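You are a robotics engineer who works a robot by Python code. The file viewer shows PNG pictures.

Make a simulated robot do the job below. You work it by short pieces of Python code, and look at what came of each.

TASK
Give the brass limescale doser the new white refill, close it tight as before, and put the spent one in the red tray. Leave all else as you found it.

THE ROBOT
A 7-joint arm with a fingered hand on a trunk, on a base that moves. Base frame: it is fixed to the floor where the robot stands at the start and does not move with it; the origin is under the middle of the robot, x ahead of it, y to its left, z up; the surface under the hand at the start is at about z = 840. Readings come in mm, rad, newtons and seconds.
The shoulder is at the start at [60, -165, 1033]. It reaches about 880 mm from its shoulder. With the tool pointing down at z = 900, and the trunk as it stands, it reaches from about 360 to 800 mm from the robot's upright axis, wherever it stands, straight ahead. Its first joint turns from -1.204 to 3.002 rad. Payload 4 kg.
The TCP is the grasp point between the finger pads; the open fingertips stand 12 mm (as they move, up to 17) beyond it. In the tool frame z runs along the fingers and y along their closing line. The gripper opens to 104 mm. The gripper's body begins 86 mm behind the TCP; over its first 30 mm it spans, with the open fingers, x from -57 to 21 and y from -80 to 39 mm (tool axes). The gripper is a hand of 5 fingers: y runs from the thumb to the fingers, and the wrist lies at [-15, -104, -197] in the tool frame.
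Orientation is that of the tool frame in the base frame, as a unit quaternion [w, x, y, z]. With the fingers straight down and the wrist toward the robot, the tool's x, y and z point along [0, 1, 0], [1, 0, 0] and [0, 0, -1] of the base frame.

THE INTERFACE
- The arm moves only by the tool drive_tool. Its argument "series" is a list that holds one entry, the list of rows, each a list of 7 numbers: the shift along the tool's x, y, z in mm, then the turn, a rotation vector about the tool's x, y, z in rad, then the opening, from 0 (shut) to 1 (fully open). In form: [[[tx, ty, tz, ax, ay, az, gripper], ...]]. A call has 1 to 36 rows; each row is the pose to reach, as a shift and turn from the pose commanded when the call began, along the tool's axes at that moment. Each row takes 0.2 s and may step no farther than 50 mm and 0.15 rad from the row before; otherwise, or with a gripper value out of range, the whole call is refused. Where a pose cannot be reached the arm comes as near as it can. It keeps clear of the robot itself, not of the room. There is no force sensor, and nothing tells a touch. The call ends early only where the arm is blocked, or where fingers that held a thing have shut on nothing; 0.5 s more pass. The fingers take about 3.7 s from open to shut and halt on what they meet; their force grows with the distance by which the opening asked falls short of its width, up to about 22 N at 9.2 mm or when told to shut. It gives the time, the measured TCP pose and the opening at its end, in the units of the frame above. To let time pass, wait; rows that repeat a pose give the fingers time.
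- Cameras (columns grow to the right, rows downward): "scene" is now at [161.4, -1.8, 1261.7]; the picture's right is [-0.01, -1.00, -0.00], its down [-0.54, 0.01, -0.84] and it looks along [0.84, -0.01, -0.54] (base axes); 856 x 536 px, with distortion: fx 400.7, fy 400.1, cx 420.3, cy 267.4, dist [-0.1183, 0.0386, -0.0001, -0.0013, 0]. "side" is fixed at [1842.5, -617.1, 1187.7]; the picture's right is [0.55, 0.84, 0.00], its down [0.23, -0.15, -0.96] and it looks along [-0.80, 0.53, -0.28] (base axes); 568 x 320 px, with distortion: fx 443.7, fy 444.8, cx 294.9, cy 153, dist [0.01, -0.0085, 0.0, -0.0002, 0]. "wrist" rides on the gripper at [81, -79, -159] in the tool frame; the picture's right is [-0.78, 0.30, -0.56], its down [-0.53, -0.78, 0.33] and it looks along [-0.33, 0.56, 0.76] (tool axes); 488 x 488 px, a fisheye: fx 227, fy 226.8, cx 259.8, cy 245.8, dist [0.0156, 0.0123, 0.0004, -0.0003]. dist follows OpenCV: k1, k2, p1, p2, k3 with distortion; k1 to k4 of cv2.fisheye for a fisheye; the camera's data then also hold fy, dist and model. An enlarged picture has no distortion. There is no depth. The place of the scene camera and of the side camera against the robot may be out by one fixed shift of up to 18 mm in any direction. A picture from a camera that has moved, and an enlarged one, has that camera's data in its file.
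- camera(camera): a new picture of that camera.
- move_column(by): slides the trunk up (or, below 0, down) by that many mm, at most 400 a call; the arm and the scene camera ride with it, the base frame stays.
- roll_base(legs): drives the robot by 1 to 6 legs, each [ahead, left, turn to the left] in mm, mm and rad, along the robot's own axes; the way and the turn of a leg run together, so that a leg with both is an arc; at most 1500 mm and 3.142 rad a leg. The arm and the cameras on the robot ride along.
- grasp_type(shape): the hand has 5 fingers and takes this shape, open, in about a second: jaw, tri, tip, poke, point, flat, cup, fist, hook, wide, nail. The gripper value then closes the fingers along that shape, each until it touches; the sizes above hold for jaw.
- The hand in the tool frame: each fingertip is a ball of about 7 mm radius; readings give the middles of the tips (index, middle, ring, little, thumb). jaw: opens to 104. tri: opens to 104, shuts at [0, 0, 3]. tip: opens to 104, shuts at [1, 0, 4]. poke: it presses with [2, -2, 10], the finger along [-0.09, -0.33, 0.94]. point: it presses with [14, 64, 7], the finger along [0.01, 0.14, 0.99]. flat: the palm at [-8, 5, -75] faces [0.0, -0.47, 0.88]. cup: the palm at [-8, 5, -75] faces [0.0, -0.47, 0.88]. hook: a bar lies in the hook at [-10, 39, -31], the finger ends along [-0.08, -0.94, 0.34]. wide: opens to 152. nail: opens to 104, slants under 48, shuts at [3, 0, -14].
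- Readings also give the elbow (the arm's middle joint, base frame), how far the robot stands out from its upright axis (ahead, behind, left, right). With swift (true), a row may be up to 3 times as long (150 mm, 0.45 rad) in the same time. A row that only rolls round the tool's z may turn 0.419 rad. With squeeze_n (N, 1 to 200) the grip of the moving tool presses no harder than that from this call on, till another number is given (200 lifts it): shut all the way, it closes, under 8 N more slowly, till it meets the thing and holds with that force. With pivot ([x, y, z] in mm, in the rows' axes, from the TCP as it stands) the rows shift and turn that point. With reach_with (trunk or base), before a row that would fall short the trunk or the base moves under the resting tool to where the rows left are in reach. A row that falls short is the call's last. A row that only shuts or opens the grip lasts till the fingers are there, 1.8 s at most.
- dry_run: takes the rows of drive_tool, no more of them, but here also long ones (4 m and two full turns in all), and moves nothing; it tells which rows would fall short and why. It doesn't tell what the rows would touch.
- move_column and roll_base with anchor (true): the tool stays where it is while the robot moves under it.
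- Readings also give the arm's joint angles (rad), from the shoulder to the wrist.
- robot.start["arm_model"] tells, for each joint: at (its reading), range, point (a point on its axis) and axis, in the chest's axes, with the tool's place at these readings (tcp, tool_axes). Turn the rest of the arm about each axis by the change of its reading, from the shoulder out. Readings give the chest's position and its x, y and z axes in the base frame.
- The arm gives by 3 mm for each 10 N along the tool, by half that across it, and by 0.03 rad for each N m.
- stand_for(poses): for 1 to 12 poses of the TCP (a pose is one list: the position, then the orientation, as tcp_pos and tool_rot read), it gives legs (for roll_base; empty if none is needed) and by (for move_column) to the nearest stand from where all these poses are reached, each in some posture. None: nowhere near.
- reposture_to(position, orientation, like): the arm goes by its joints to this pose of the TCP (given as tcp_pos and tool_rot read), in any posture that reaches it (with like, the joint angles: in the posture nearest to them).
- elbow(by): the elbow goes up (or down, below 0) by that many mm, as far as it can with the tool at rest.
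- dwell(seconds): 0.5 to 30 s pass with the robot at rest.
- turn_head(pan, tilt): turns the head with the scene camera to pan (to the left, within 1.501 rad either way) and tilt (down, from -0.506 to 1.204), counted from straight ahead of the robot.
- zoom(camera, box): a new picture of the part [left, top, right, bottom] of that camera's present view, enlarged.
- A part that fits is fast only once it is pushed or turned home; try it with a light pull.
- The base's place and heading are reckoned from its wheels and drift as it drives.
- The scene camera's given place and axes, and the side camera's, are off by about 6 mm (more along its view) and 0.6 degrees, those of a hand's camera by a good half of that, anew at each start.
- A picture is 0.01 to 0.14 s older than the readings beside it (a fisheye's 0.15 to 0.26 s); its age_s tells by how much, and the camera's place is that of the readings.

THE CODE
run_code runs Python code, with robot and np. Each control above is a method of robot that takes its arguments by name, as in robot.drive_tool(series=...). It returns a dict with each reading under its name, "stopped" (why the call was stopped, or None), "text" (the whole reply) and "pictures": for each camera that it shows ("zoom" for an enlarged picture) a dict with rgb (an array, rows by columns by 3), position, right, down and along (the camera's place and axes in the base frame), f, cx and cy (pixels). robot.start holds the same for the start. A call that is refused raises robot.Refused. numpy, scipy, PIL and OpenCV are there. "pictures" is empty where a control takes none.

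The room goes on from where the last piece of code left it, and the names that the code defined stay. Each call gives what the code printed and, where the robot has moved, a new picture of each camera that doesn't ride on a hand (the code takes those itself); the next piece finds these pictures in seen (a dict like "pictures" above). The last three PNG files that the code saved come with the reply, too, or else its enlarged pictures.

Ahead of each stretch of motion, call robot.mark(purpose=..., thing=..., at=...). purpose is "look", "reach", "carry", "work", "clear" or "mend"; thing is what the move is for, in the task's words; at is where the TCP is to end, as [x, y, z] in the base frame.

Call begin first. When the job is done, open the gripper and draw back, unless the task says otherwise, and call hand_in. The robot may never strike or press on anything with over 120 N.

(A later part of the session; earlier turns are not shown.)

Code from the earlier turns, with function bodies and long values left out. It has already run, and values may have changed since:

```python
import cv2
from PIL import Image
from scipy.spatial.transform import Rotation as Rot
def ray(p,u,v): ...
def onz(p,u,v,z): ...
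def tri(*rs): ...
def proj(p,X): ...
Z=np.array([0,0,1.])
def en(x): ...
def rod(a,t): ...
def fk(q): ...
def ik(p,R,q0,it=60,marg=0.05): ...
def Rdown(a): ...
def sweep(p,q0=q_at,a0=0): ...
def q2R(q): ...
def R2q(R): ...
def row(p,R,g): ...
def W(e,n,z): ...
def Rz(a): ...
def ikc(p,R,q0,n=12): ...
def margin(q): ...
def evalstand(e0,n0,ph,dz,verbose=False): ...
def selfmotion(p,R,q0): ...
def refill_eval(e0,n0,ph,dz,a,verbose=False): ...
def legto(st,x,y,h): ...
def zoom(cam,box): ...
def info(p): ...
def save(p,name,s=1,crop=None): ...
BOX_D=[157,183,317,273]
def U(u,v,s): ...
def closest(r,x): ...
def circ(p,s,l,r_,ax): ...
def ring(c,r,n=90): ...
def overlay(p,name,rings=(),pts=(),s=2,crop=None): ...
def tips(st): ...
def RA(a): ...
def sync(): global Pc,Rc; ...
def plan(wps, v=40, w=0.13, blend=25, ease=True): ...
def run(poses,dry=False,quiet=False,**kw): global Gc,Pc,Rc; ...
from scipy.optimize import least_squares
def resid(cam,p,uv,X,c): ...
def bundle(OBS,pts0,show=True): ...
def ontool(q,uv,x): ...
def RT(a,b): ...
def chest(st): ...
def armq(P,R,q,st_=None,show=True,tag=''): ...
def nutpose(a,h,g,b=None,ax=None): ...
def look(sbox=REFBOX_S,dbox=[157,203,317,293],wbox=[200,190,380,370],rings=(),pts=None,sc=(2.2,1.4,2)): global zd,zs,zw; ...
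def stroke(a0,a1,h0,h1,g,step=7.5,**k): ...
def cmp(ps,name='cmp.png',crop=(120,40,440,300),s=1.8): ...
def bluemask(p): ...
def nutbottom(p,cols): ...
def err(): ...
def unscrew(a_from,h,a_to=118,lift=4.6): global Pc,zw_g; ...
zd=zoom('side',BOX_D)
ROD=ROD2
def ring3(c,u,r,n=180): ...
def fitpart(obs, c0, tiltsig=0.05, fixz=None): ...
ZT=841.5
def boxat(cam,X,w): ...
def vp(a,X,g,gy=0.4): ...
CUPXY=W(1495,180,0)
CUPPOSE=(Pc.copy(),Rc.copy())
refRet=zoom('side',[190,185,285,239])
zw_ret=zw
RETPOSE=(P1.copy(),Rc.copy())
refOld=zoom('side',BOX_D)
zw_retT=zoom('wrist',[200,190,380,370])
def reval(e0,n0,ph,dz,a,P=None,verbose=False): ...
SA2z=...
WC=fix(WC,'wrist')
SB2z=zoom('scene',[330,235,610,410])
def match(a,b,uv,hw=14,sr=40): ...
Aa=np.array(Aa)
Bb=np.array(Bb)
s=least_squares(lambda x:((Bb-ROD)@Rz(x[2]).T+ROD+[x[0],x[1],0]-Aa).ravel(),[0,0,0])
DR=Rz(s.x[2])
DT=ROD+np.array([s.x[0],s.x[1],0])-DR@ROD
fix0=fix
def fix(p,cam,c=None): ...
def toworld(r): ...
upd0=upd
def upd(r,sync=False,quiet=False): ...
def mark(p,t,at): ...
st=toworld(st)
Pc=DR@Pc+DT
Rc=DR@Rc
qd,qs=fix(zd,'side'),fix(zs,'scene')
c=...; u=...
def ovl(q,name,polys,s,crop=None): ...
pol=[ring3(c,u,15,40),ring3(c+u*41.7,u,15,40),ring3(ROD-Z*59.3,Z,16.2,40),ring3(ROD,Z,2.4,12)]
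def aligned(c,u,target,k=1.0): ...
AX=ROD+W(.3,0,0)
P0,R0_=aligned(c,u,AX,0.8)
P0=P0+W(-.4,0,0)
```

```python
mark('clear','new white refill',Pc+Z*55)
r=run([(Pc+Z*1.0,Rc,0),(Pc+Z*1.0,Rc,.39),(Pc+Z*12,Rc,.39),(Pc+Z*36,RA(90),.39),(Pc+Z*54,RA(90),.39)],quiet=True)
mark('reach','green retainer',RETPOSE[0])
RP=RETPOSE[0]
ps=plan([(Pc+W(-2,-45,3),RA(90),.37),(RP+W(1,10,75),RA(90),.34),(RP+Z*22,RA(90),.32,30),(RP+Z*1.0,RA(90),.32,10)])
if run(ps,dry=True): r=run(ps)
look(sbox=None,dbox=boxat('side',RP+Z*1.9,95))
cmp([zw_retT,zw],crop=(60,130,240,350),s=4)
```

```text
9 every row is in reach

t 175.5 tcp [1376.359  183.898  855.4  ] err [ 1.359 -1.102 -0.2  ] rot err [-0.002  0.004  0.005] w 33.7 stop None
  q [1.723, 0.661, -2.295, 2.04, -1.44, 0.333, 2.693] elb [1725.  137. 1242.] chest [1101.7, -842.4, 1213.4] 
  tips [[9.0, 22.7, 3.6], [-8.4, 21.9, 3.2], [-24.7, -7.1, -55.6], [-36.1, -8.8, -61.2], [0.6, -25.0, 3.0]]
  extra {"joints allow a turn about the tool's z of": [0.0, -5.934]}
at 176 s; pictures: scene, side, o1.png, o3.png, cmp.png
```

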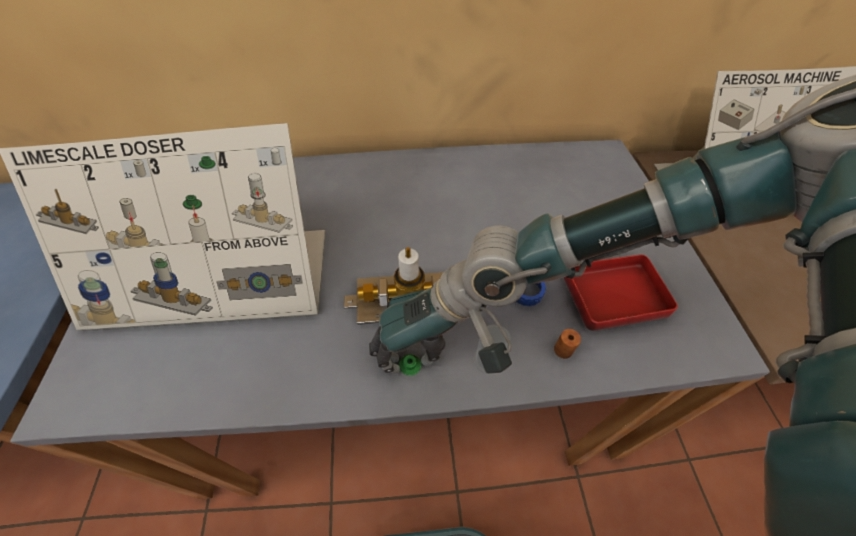

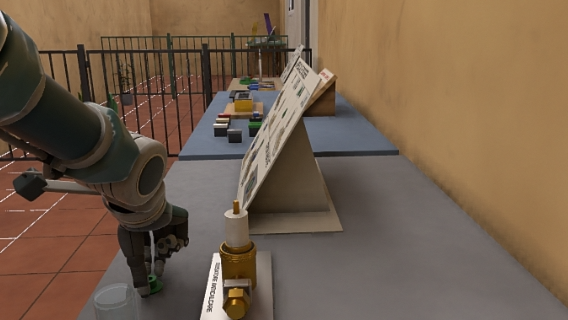

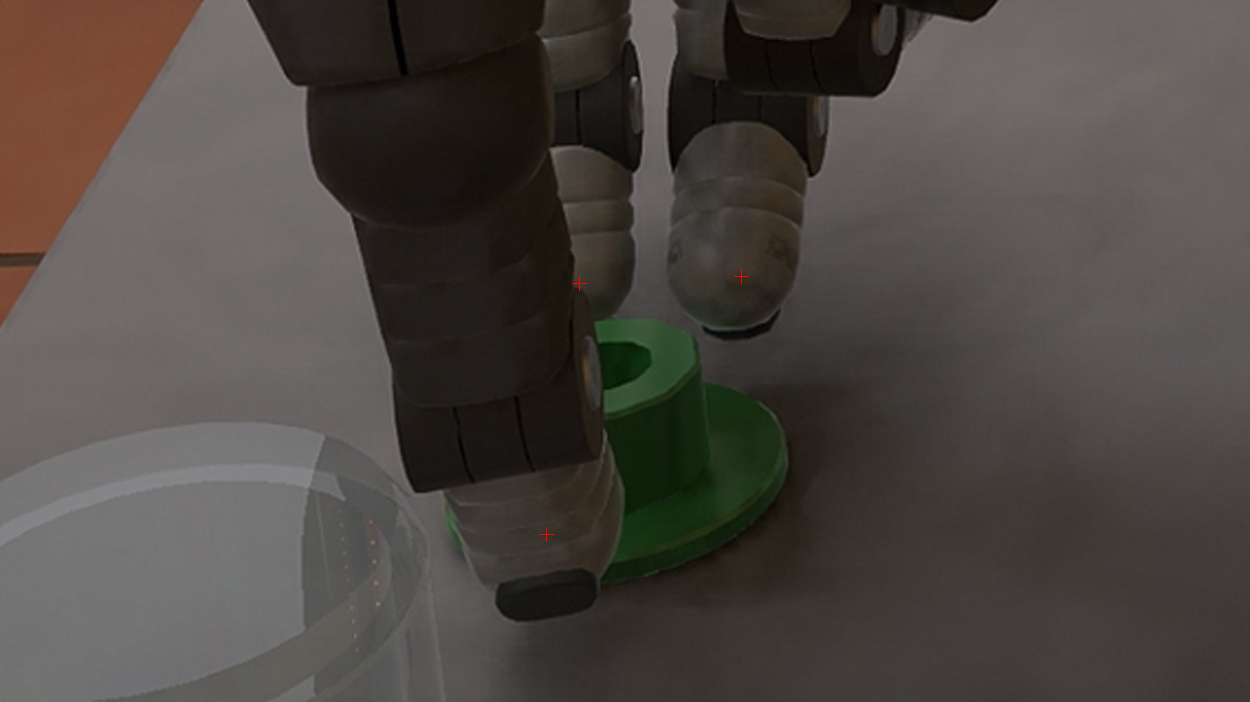

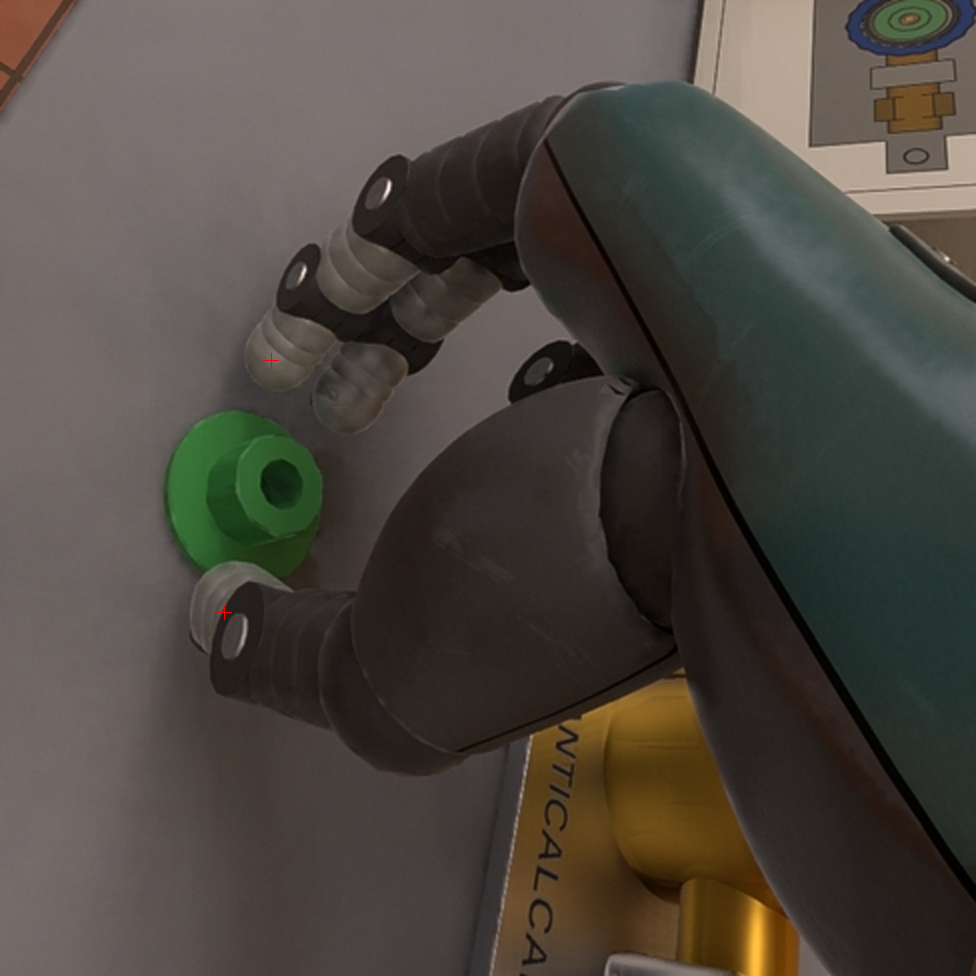

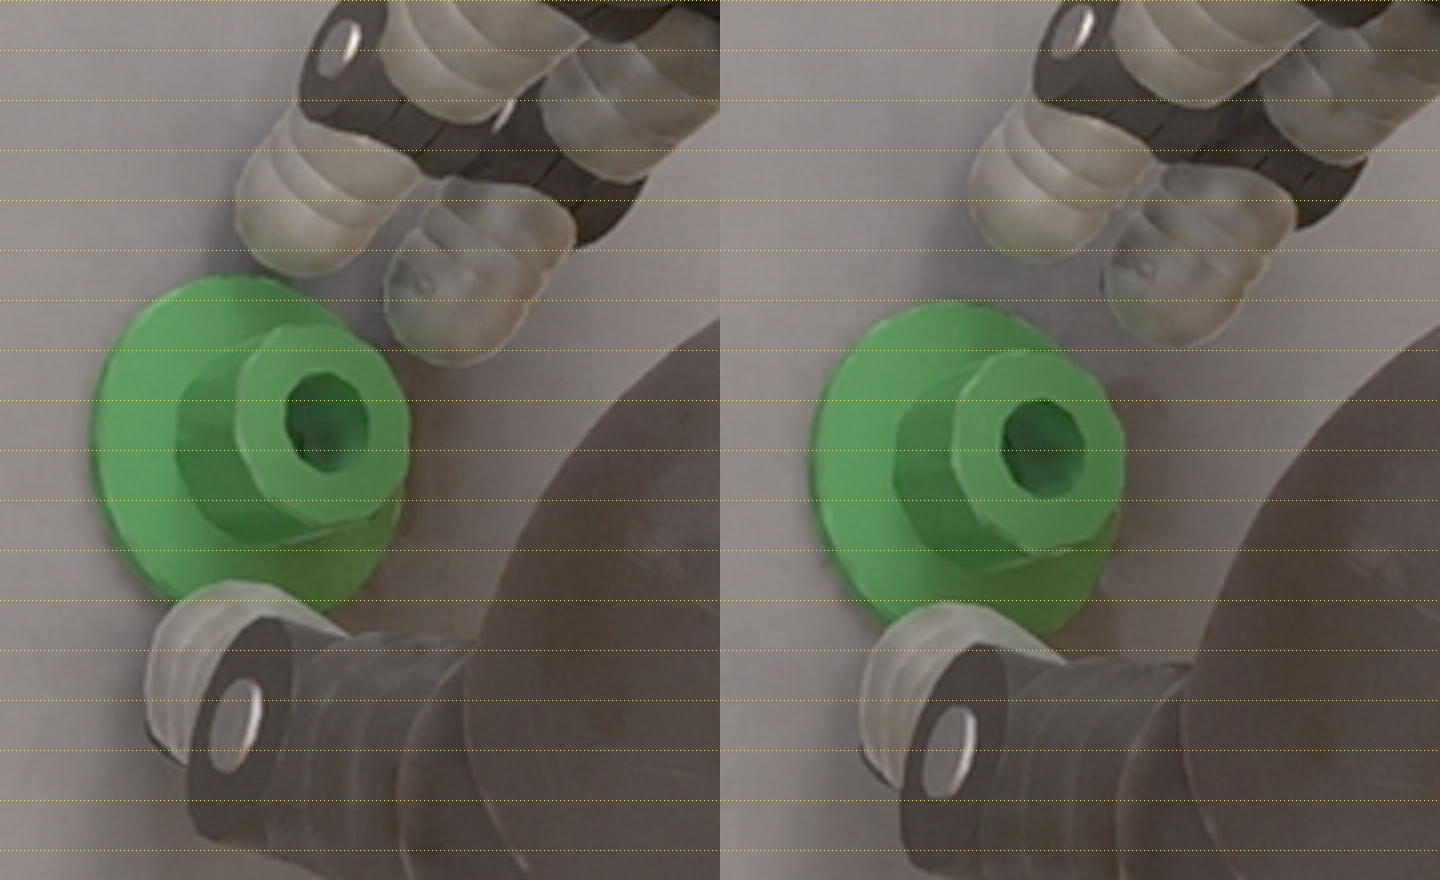

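```python
a_=onz(WC,60+327/4,130+422/4,0);b_=onz(WC,60+322/4,130+448/4,1.1);print(en(Rc@(b_-a_)))
OFF=W(.9,2.1,0)
G1=Pc+OFF-Z*0.9
mark('carry','green retainer',ROD+Z*25)
r=run([(G1,Rc,.27),(G1,Rc,0),(G1+Z*6,Rc,0),(G1+Z*20,Rc,0)],squeeze_n=10)
if 8<r['width']<18 and not r['stopped']:
    H=ROD+W(.3,1.0,24)
    ps=plan([(G1+W(2,15,90),Rc,0),(H+W(-3,-45,5),Rc,0),(H,Rc,0,22)])
    if run(ps,dry=True): r=run(ps)
look(sbox=[345,202,477,284],dbox=[177,165,297,233],rings=[(ROD+Z*24,9.5),(ROD+Z*12,17),(ROD-Z*17.5,15)])
```

```text
[ 1.966  0.96  -1.1  ]
t 177.8 tcp [1376.245  186.221  875.   ] err [ 0.345 -0.879  0.3  ] rot err [-0.001  0.005  0.002] w 8.0 stop None
  q [1.759, 0.682, -2.271, 2.065, -1.401, 0.372, 2.683] elb [1735.  132. 1250.] chest [1101.6, -842.6, 1213.4] 
  tips [[8.7, 13.1, 5.7], [-9.2, 5.7, 2.9], [-24.4, -7.6, -62.6], [-35.7, -7.9, -67.9], [-0.1, -14.2, 2.5]]
  extra {"joints allow a turn about the tool's z of": [0.0, -5.934]}
at 178 s; pictures: scene, side, o1.png, o2.png, o3.png
```

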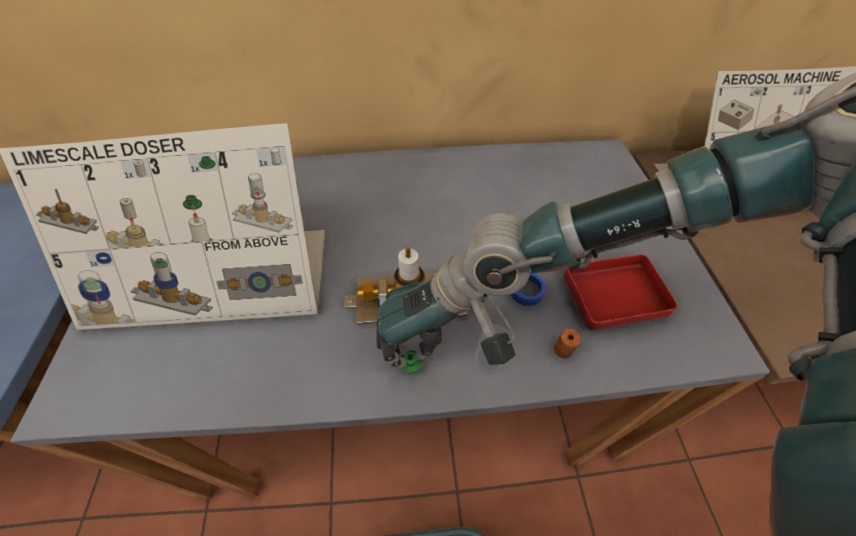

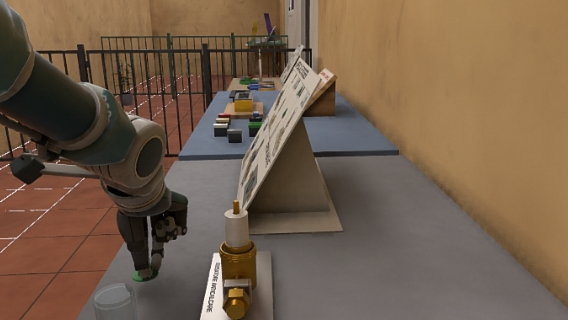

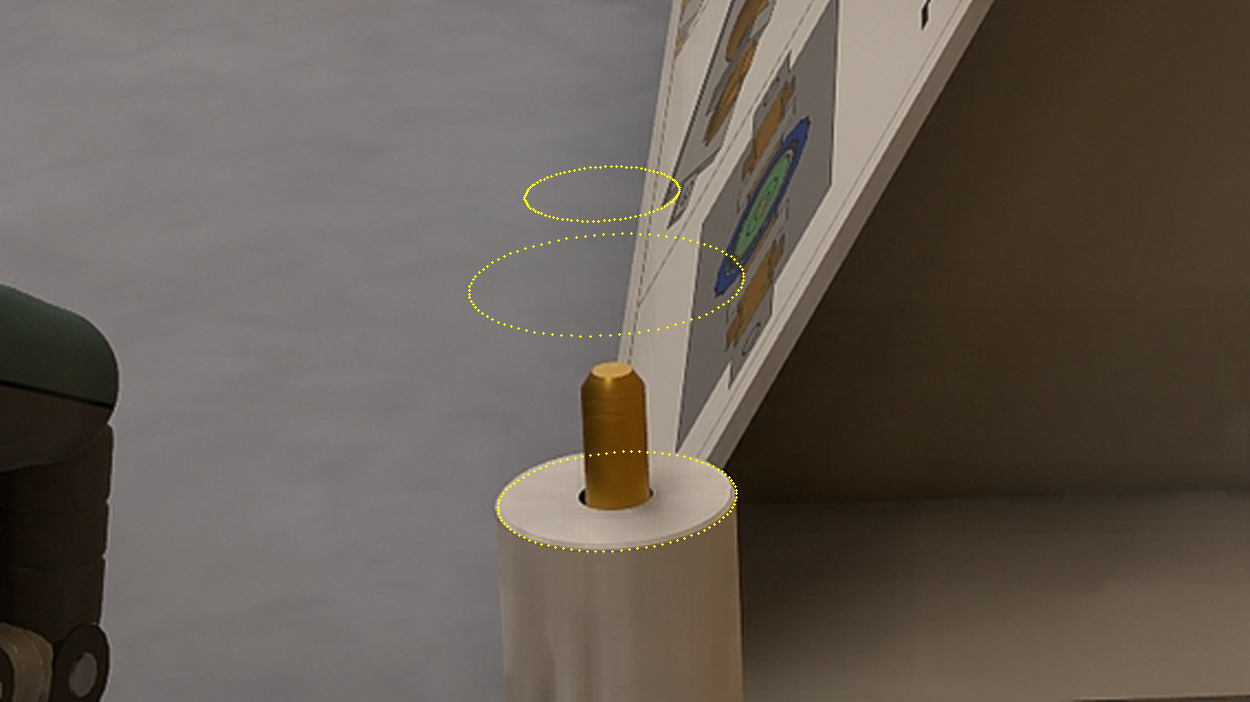

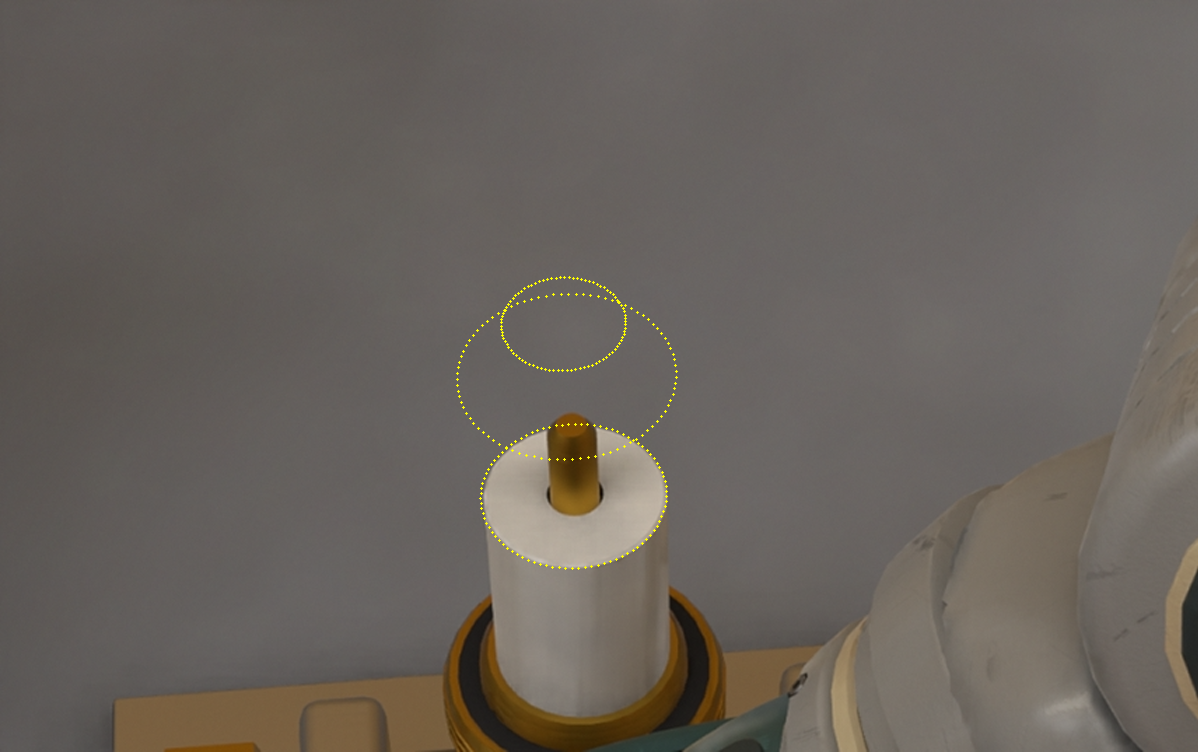

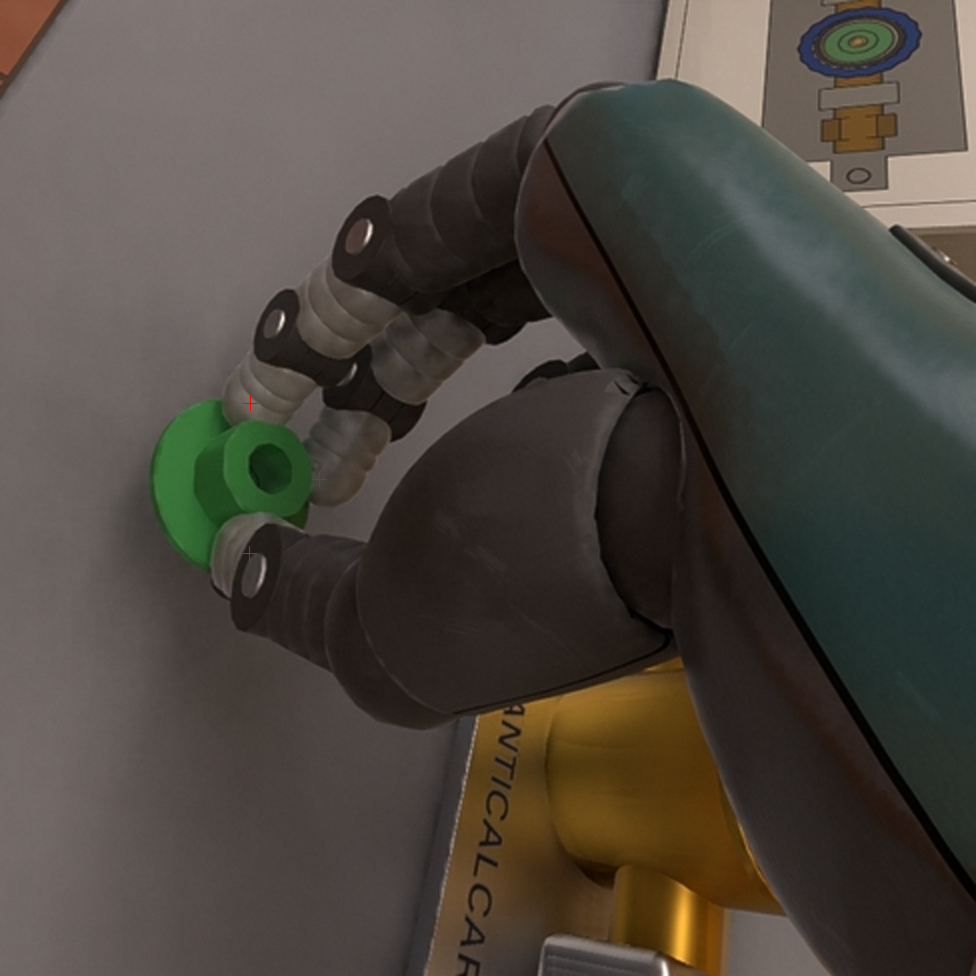

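```python
zw_a=zw
look(sbox=boxat('scene',Pc,132),dbox=boxat('side',Pc,95))
cmp([zw_ret,zw_a,zw],crop=(60,150,200,320),s=4)
```

```text
at 178 s; pictures: o2.png, o3.png, cmp.png
```

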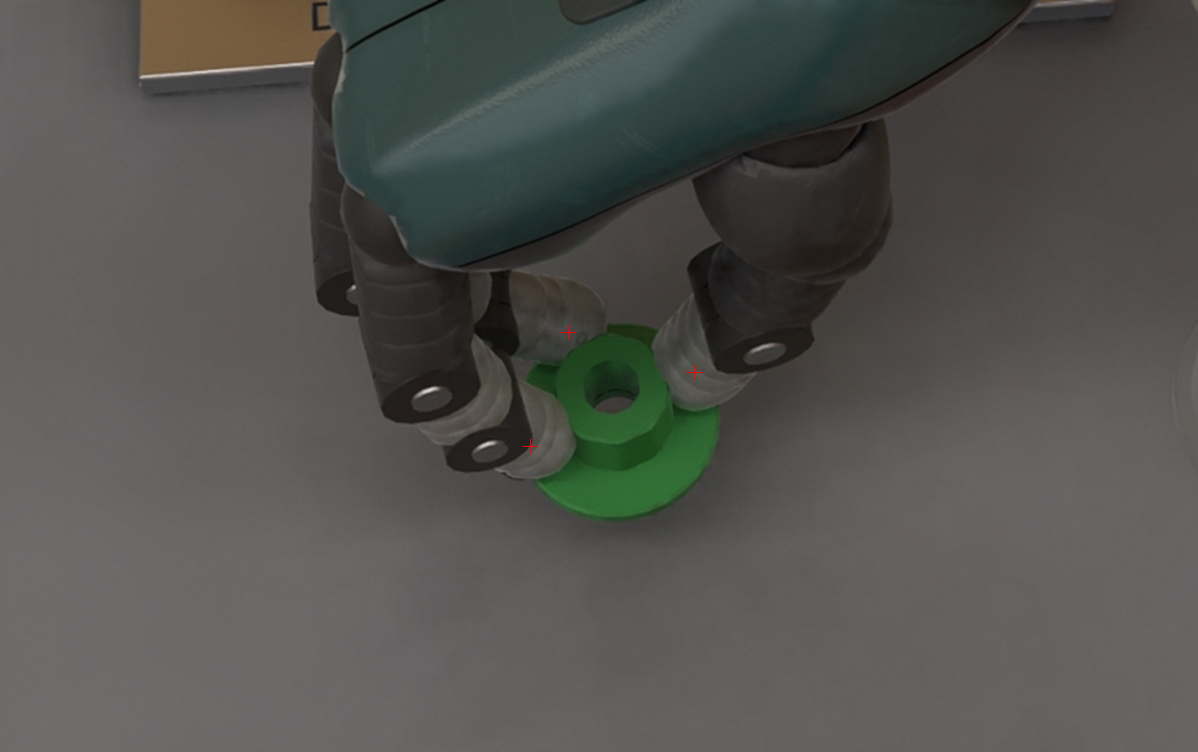

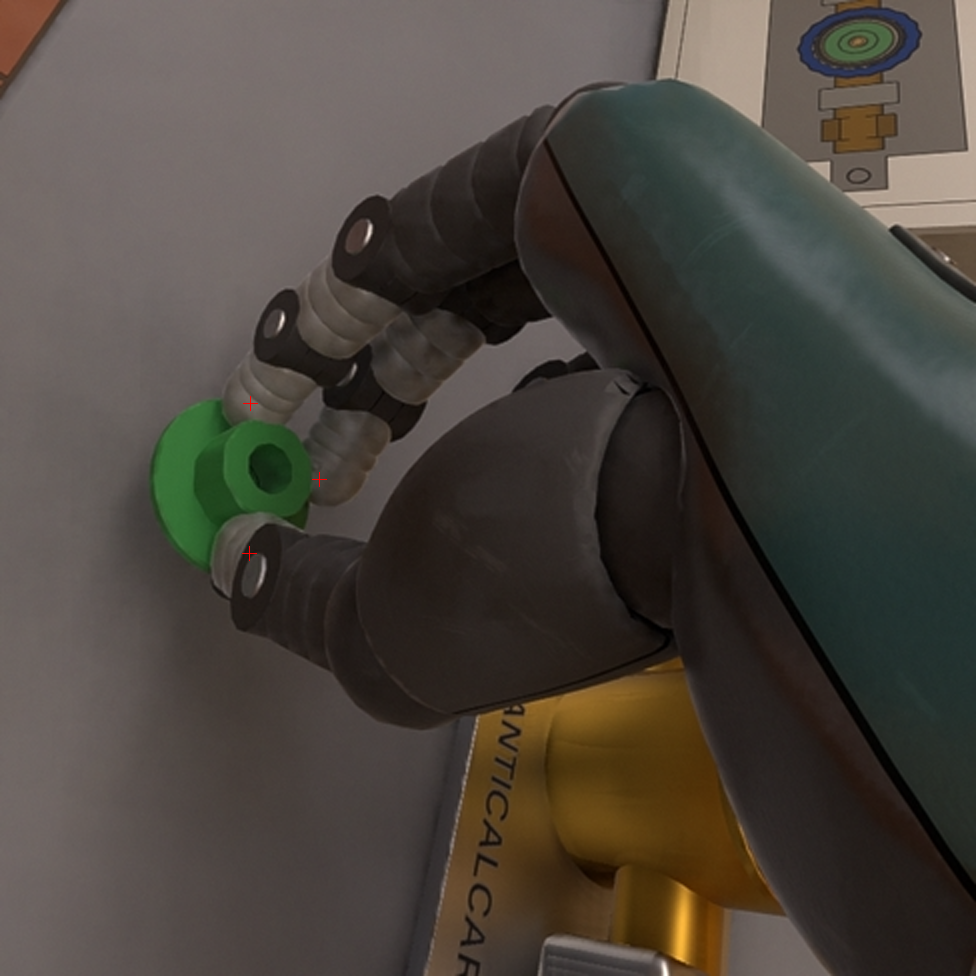

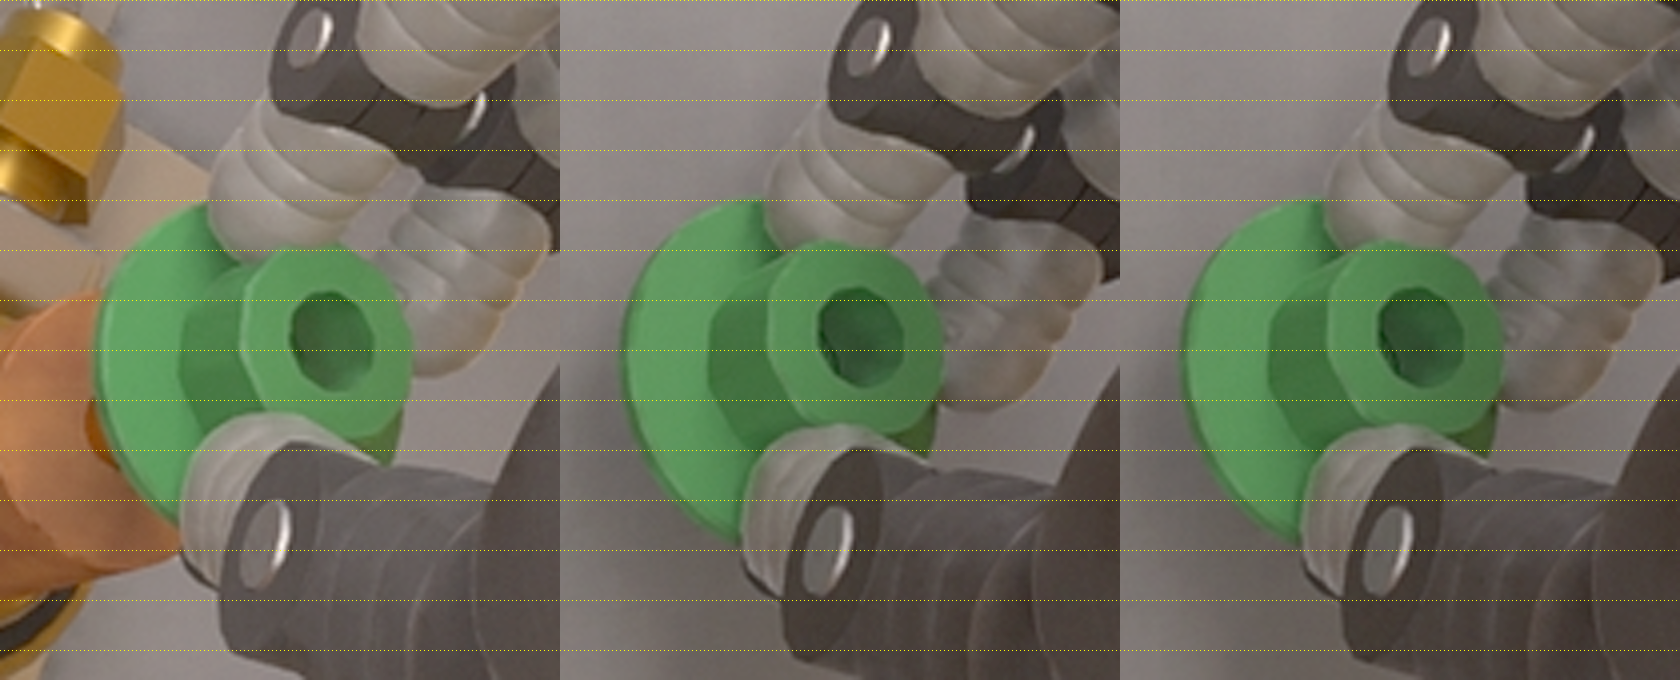

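```python
H=W(1386.3,313.5,995)
ps=plan([(G1+W(2,15,90),Rc,0),(H+W(-3,-45,5),Rc,0),(H,Rc,0,20)],v=32)
if run(ps,dry=True): r=run(ps)
look(sbox=[345,202,477,284],dbox=[177,165,297,233],rings=[(ROD+Z*25.5,9.5),(ROD+Z*13.4,17),(ROD-Z*17.5,15)],pts=[])
```

```text
9 every row is in reach

t 180.1 tcp [1387.688  312.147  997.4  ] err [ 1.388 -1.353  2.4  ] rot err [-0.003  0.007  0.005] w 9.5 stop None
  q [1.799, 0.681, -1.939, 1.682, -0.927, 0.843, 2.286] elb [1729.  133. 1270.] chest [1101.9, -842.1, 1213.4] 
  tips [[9.1, 12.5, 4.0], [-8.6, 7.2, 2.9], [-24.4, -5.1, -66.2], [-36.8, -4.9, -70.1], [-0.1, -14.2, 2.5]]
  extra {"joints allow a turn about the tool's z of": [0.524, -5.585]}
at 180 s; pictures: scene, side, o1.png, o2.png, o3.png
```

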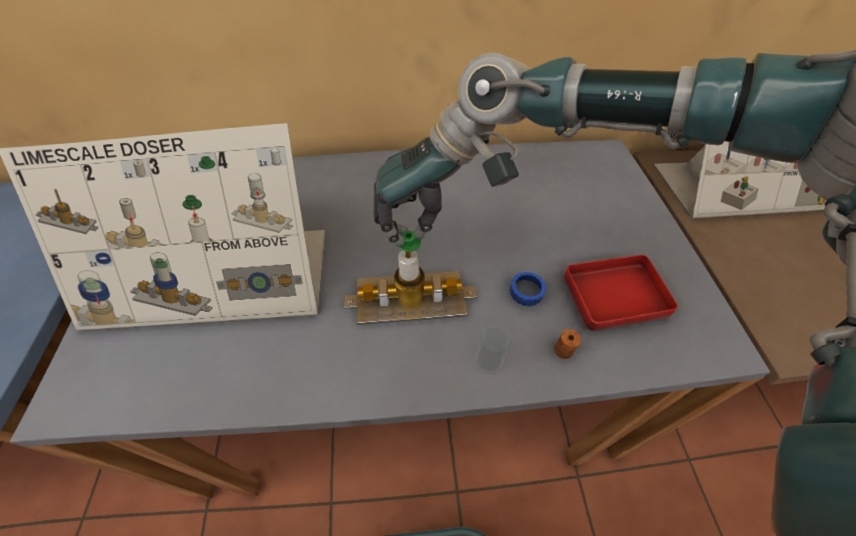

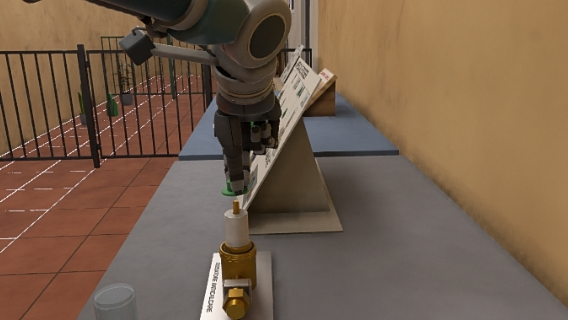

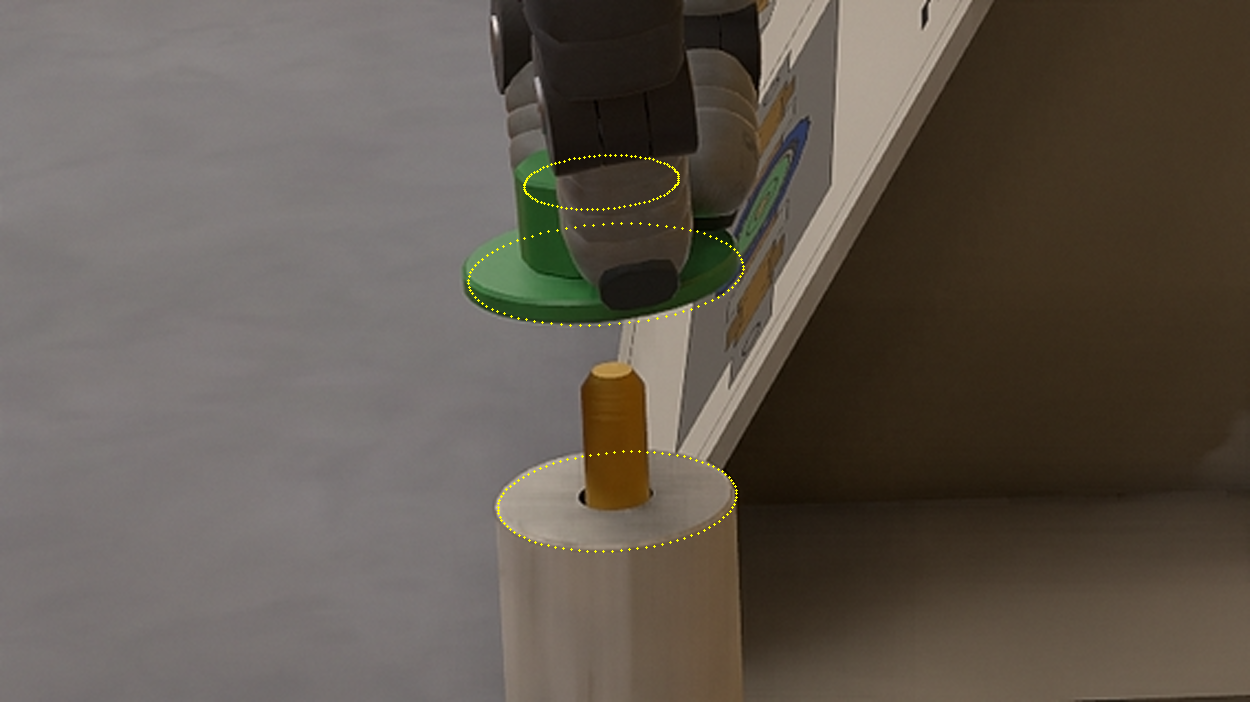

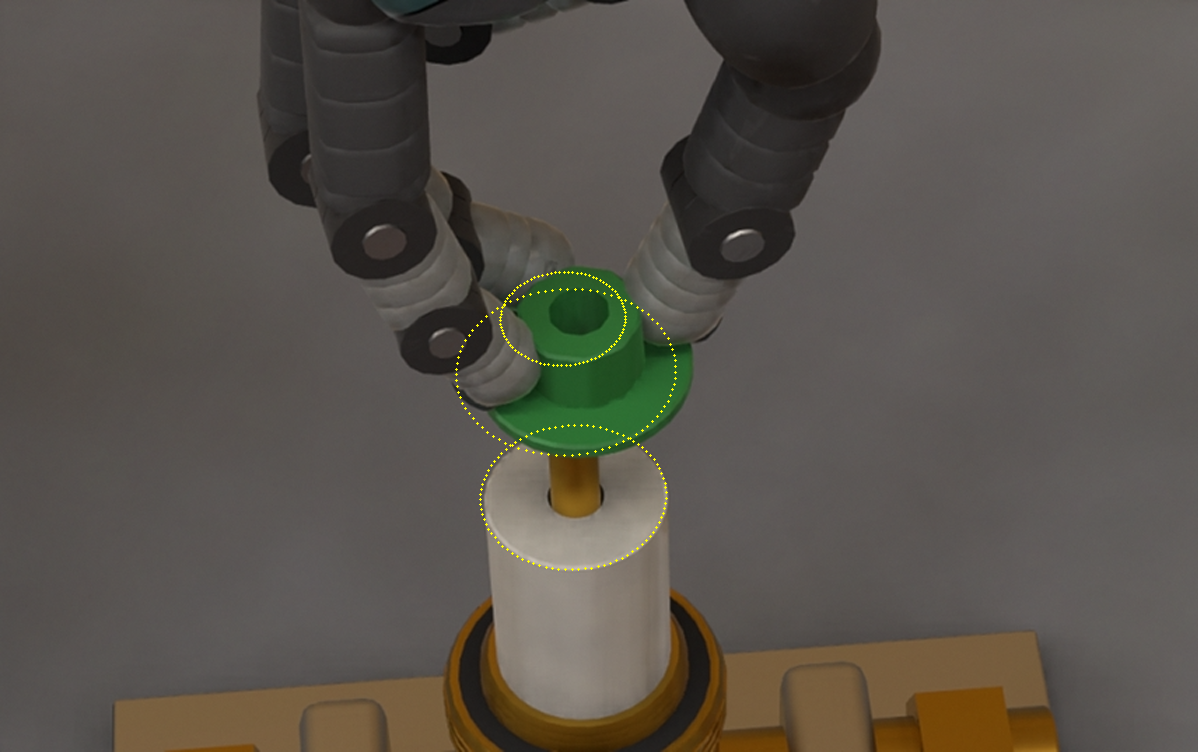

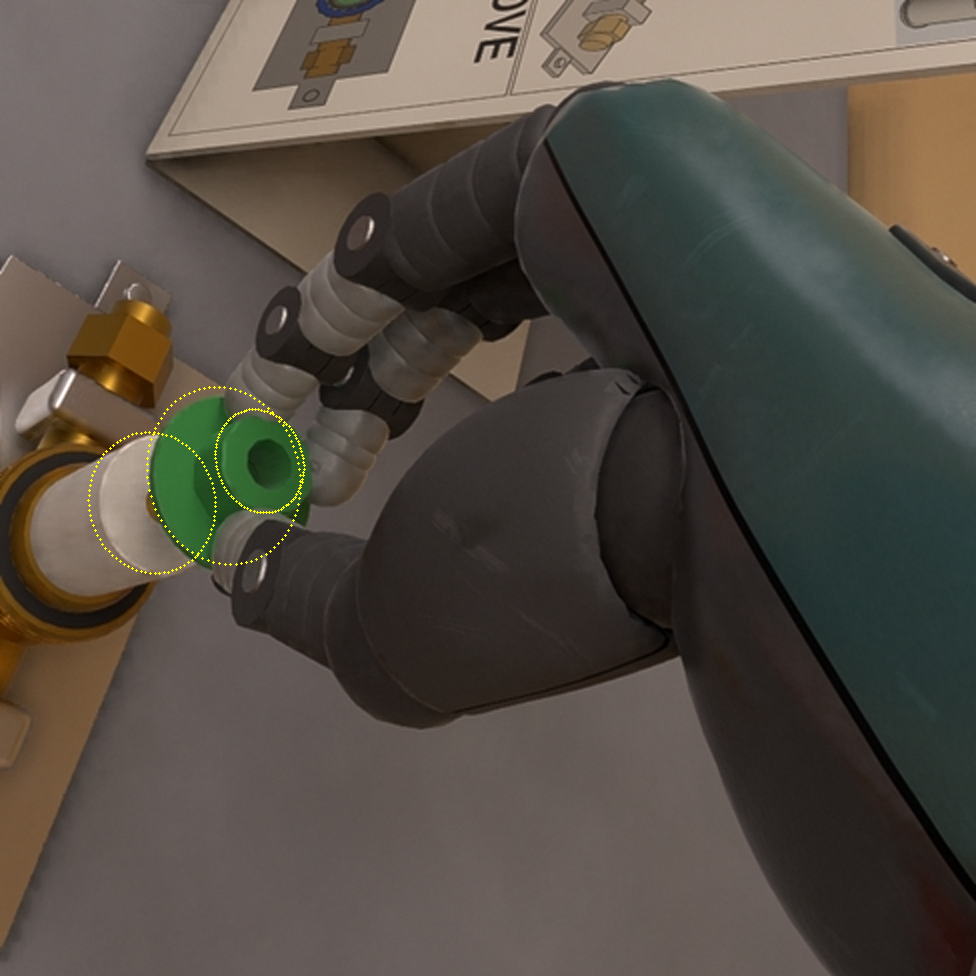

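```python
qd,qs=fix(zd,'side'),fix(zs,'scene')
c,u=fitpart([(qs,1.4,15.1,0,[(578,312)]),(qs,1.4,0.3,17,[(580,458),(520,443),(650,437),(692,372)]),
 (qd,2.2,0.3,17,[(464,280),(520,317),(580,323),(660,314),(720,293),(741,268)]),(qd,2.2,2.8,17,[(480,243),(515,227),(463,267)]),(qd,2.2,15,9.5,[(516,175),(535,153)])],ROD+Z*13)
print(en(c-ROD))
if np.linalg.norm((c-ROD)[:2])<4 and u[2]>.998:
    P0,R0_=aligned(c,u,ROD+W(.1,0,0),0.7)
    mark('work','green retainer',P0-Z*17.5)
    r=run([(P0+Z*z_,R0_,0) for z_ in (9,4.5,1,-2,-5.5,-9)])
look(sbox=[345,212,477,294],dbox=[177,175,297,243],rings=[(ROD+Z*6.1,9.5),(ROD-Z*8.7,17),(ROD-Z*17.5,15)],pts=[])
```

```text
centre [1388.185  307.11   983.706] tilt deg [-2.056 -1.6  ] rms 0.34642203087423695
[ 2.652 -0.583 13.594]
t 181.7 tcp [1386.415  312.826  973.8  ] err [ 2.385 -1.478  1.477] rot err [-0.     0.001  0.002] w 9.5 stop None
  q [1.738, 0.674, -1.936, 1.658, -0.92, 0.817, 2.244] elb [1727.  140. 1255.] chest [1101.9, -842.1, 1213.4] 
  tips [[9.1, 12.5, 4.0], [-8.6, 7.2, 2.9], [-24.4, -5.1, -66.2], [-36.8, -4.9, -70.1], [-0.1, -14.2, 2.5]]
  extra {"joints allow a turn about the tool's z of": [0.524, -5.585]}
at 182 s; pictures: scene, side, o1.png, o2.png, o3.png
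```

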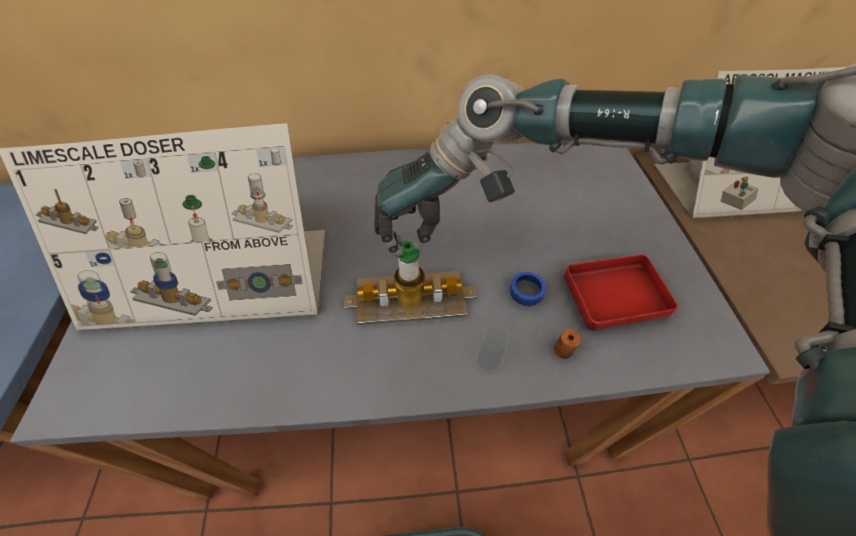

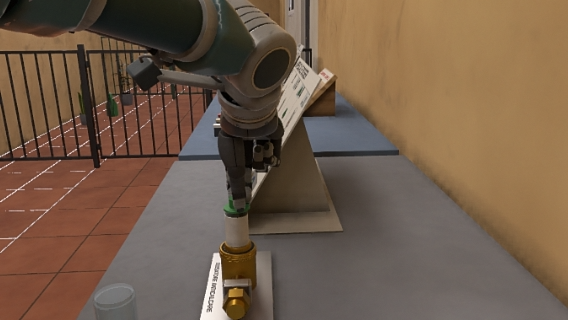

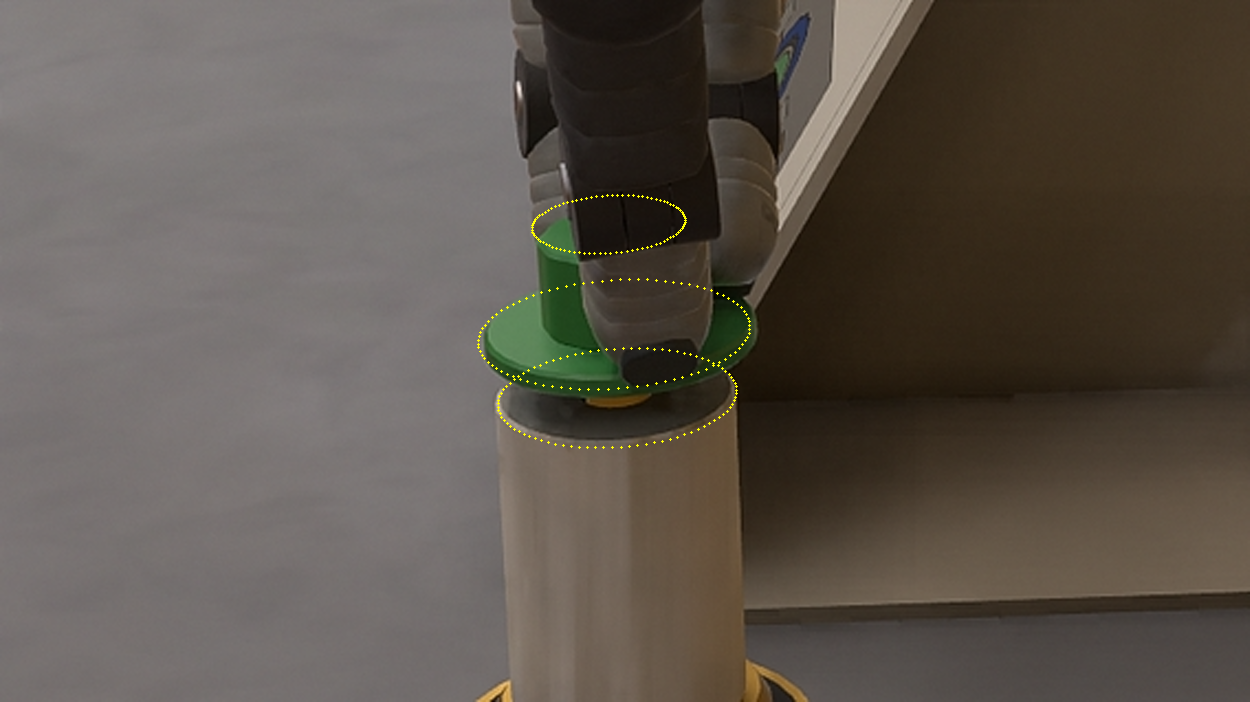

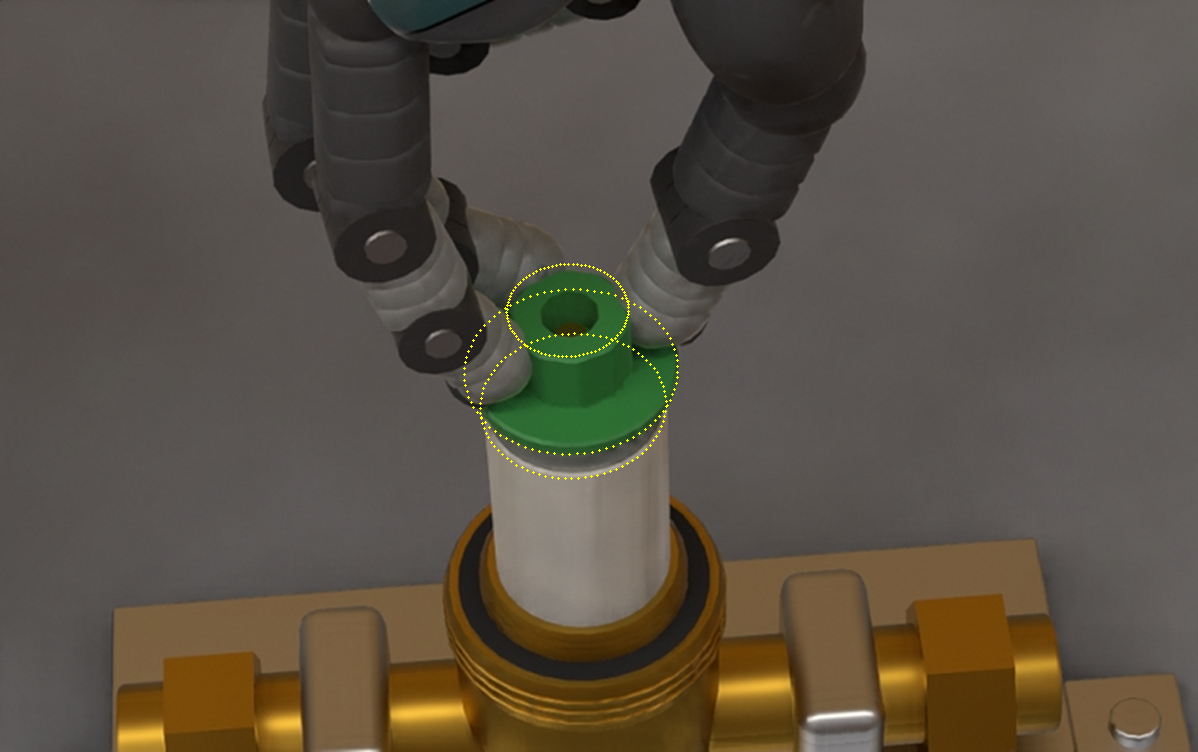

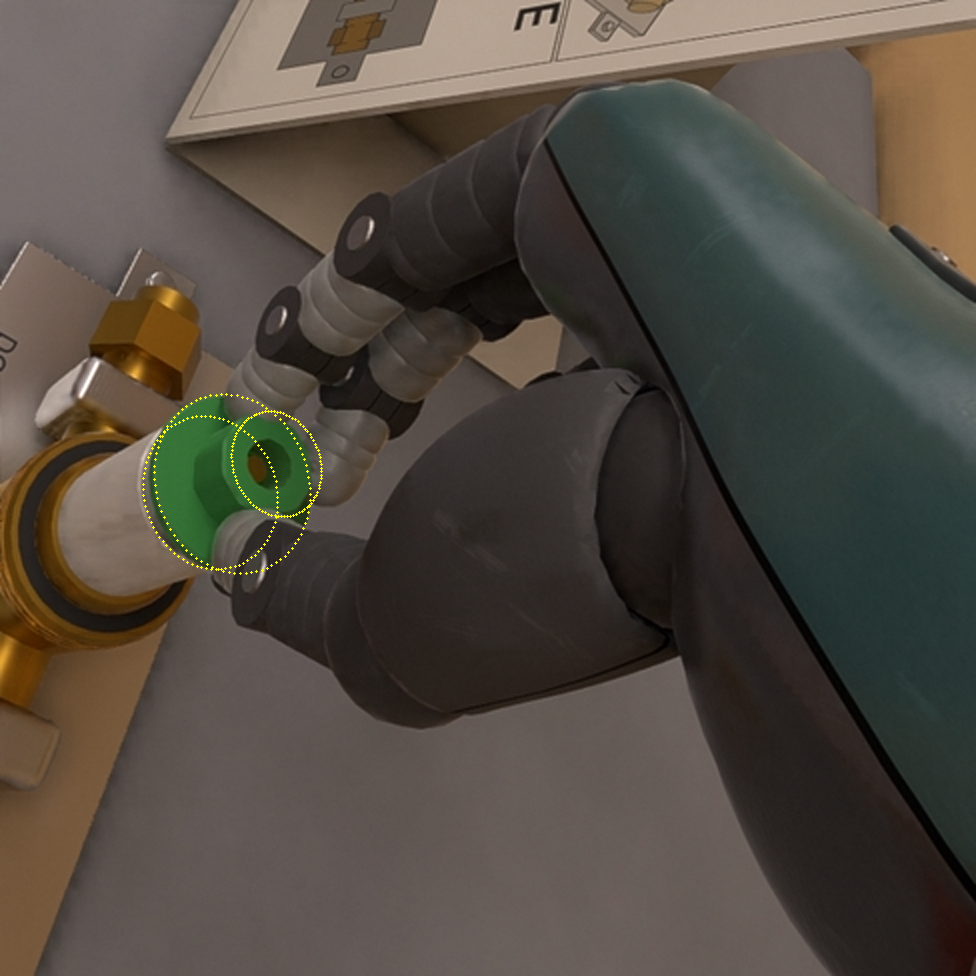

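```python
P0=P0+W(0,-.4,0)
r=run([(P0+Z*z_,R0_,0) for z_ in (-13,-16,-18.5)])
zret2=zoom('side',[190,185,285,239])
mark('clear','green retainer',Pc+Z*30)
r=run([(Pc+Z*1.5,Rc,0),(Pc+Z*1.5,Rc,.28),(Pc+Z*10,Rc,.30),(Pc+Z*30,RA(90),.36)],quiet=True)
CP=CUPPOSE[0]+W(.3,3.2,-.5)
mark('reach','clear cup',CP)
ps=plan([(Pc+W(30,-36,2),RA(90),.44),(CP+W(-8,9,65),RA(90),.58),(CP+Z*40,RA(90),.6,28),(CP,RA(90),.58,15)])
if run(ps,dry=True): r=run(ps)
look(sbox=boxat('scene',Pc-Z*20,132),dbox=None,rings=[(CUPXY+W(.8,2.2,ZT),24)])
zret3=zoom('side',[190,185,285,239])
cmp([refRet,zret2,zret3],crop=(170,60,400,260),s=2.5)
```

```text
t 182.8 tcp [1384.64   312.326  966.7  ] err [ 0.61  -1.577  3.877] rot err [-0.001  0.003  0.003] w 9.4 stop None
  q [1.723, 0.672, -1.937, 1.653, -0.922, 0.806, 2.236] elb [1725.  136. 1248.] chest [1102.9, -842.6, 1212.6] 
  tips [[9.1, 12.5, 4.0], [-9.3, 4.6, 2.9], [-24.4, -5.1, -66.2], [-36.8, -4.9, -70.1], [-0.1, -14.2, 2.5]]
  extra {"joints allow a turn about the tool's z of": [0.524, -5.585]}
9 every row is in reach

t 187.1 tcp [1494.937  183.378  898.7  ] err [-0.363  0.178  0.   ] rot err [-0.002  0.001  0.005] w 61.5 stop None
  q [1.735, 1.117, -2.15, 2.1, -1.185, 0.675, 2.218] elb [1830.   27. 1227.] chest [1102.3, -842.4, 1211.8] 
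  tips [[9.3, 37.1, 4.4], [-7.5, 37.4, 3.7], [-25.4, -7.2, -54.1], [-36.2, -7.9, -62.2], [-0.3, -39.3, 3.0]]
  extra {"joints allow a turn about the tool's z of": [0.349, -5.585]}
at 187 s; pictures: scene, side, o2.png, o3.png, cmp.png
```

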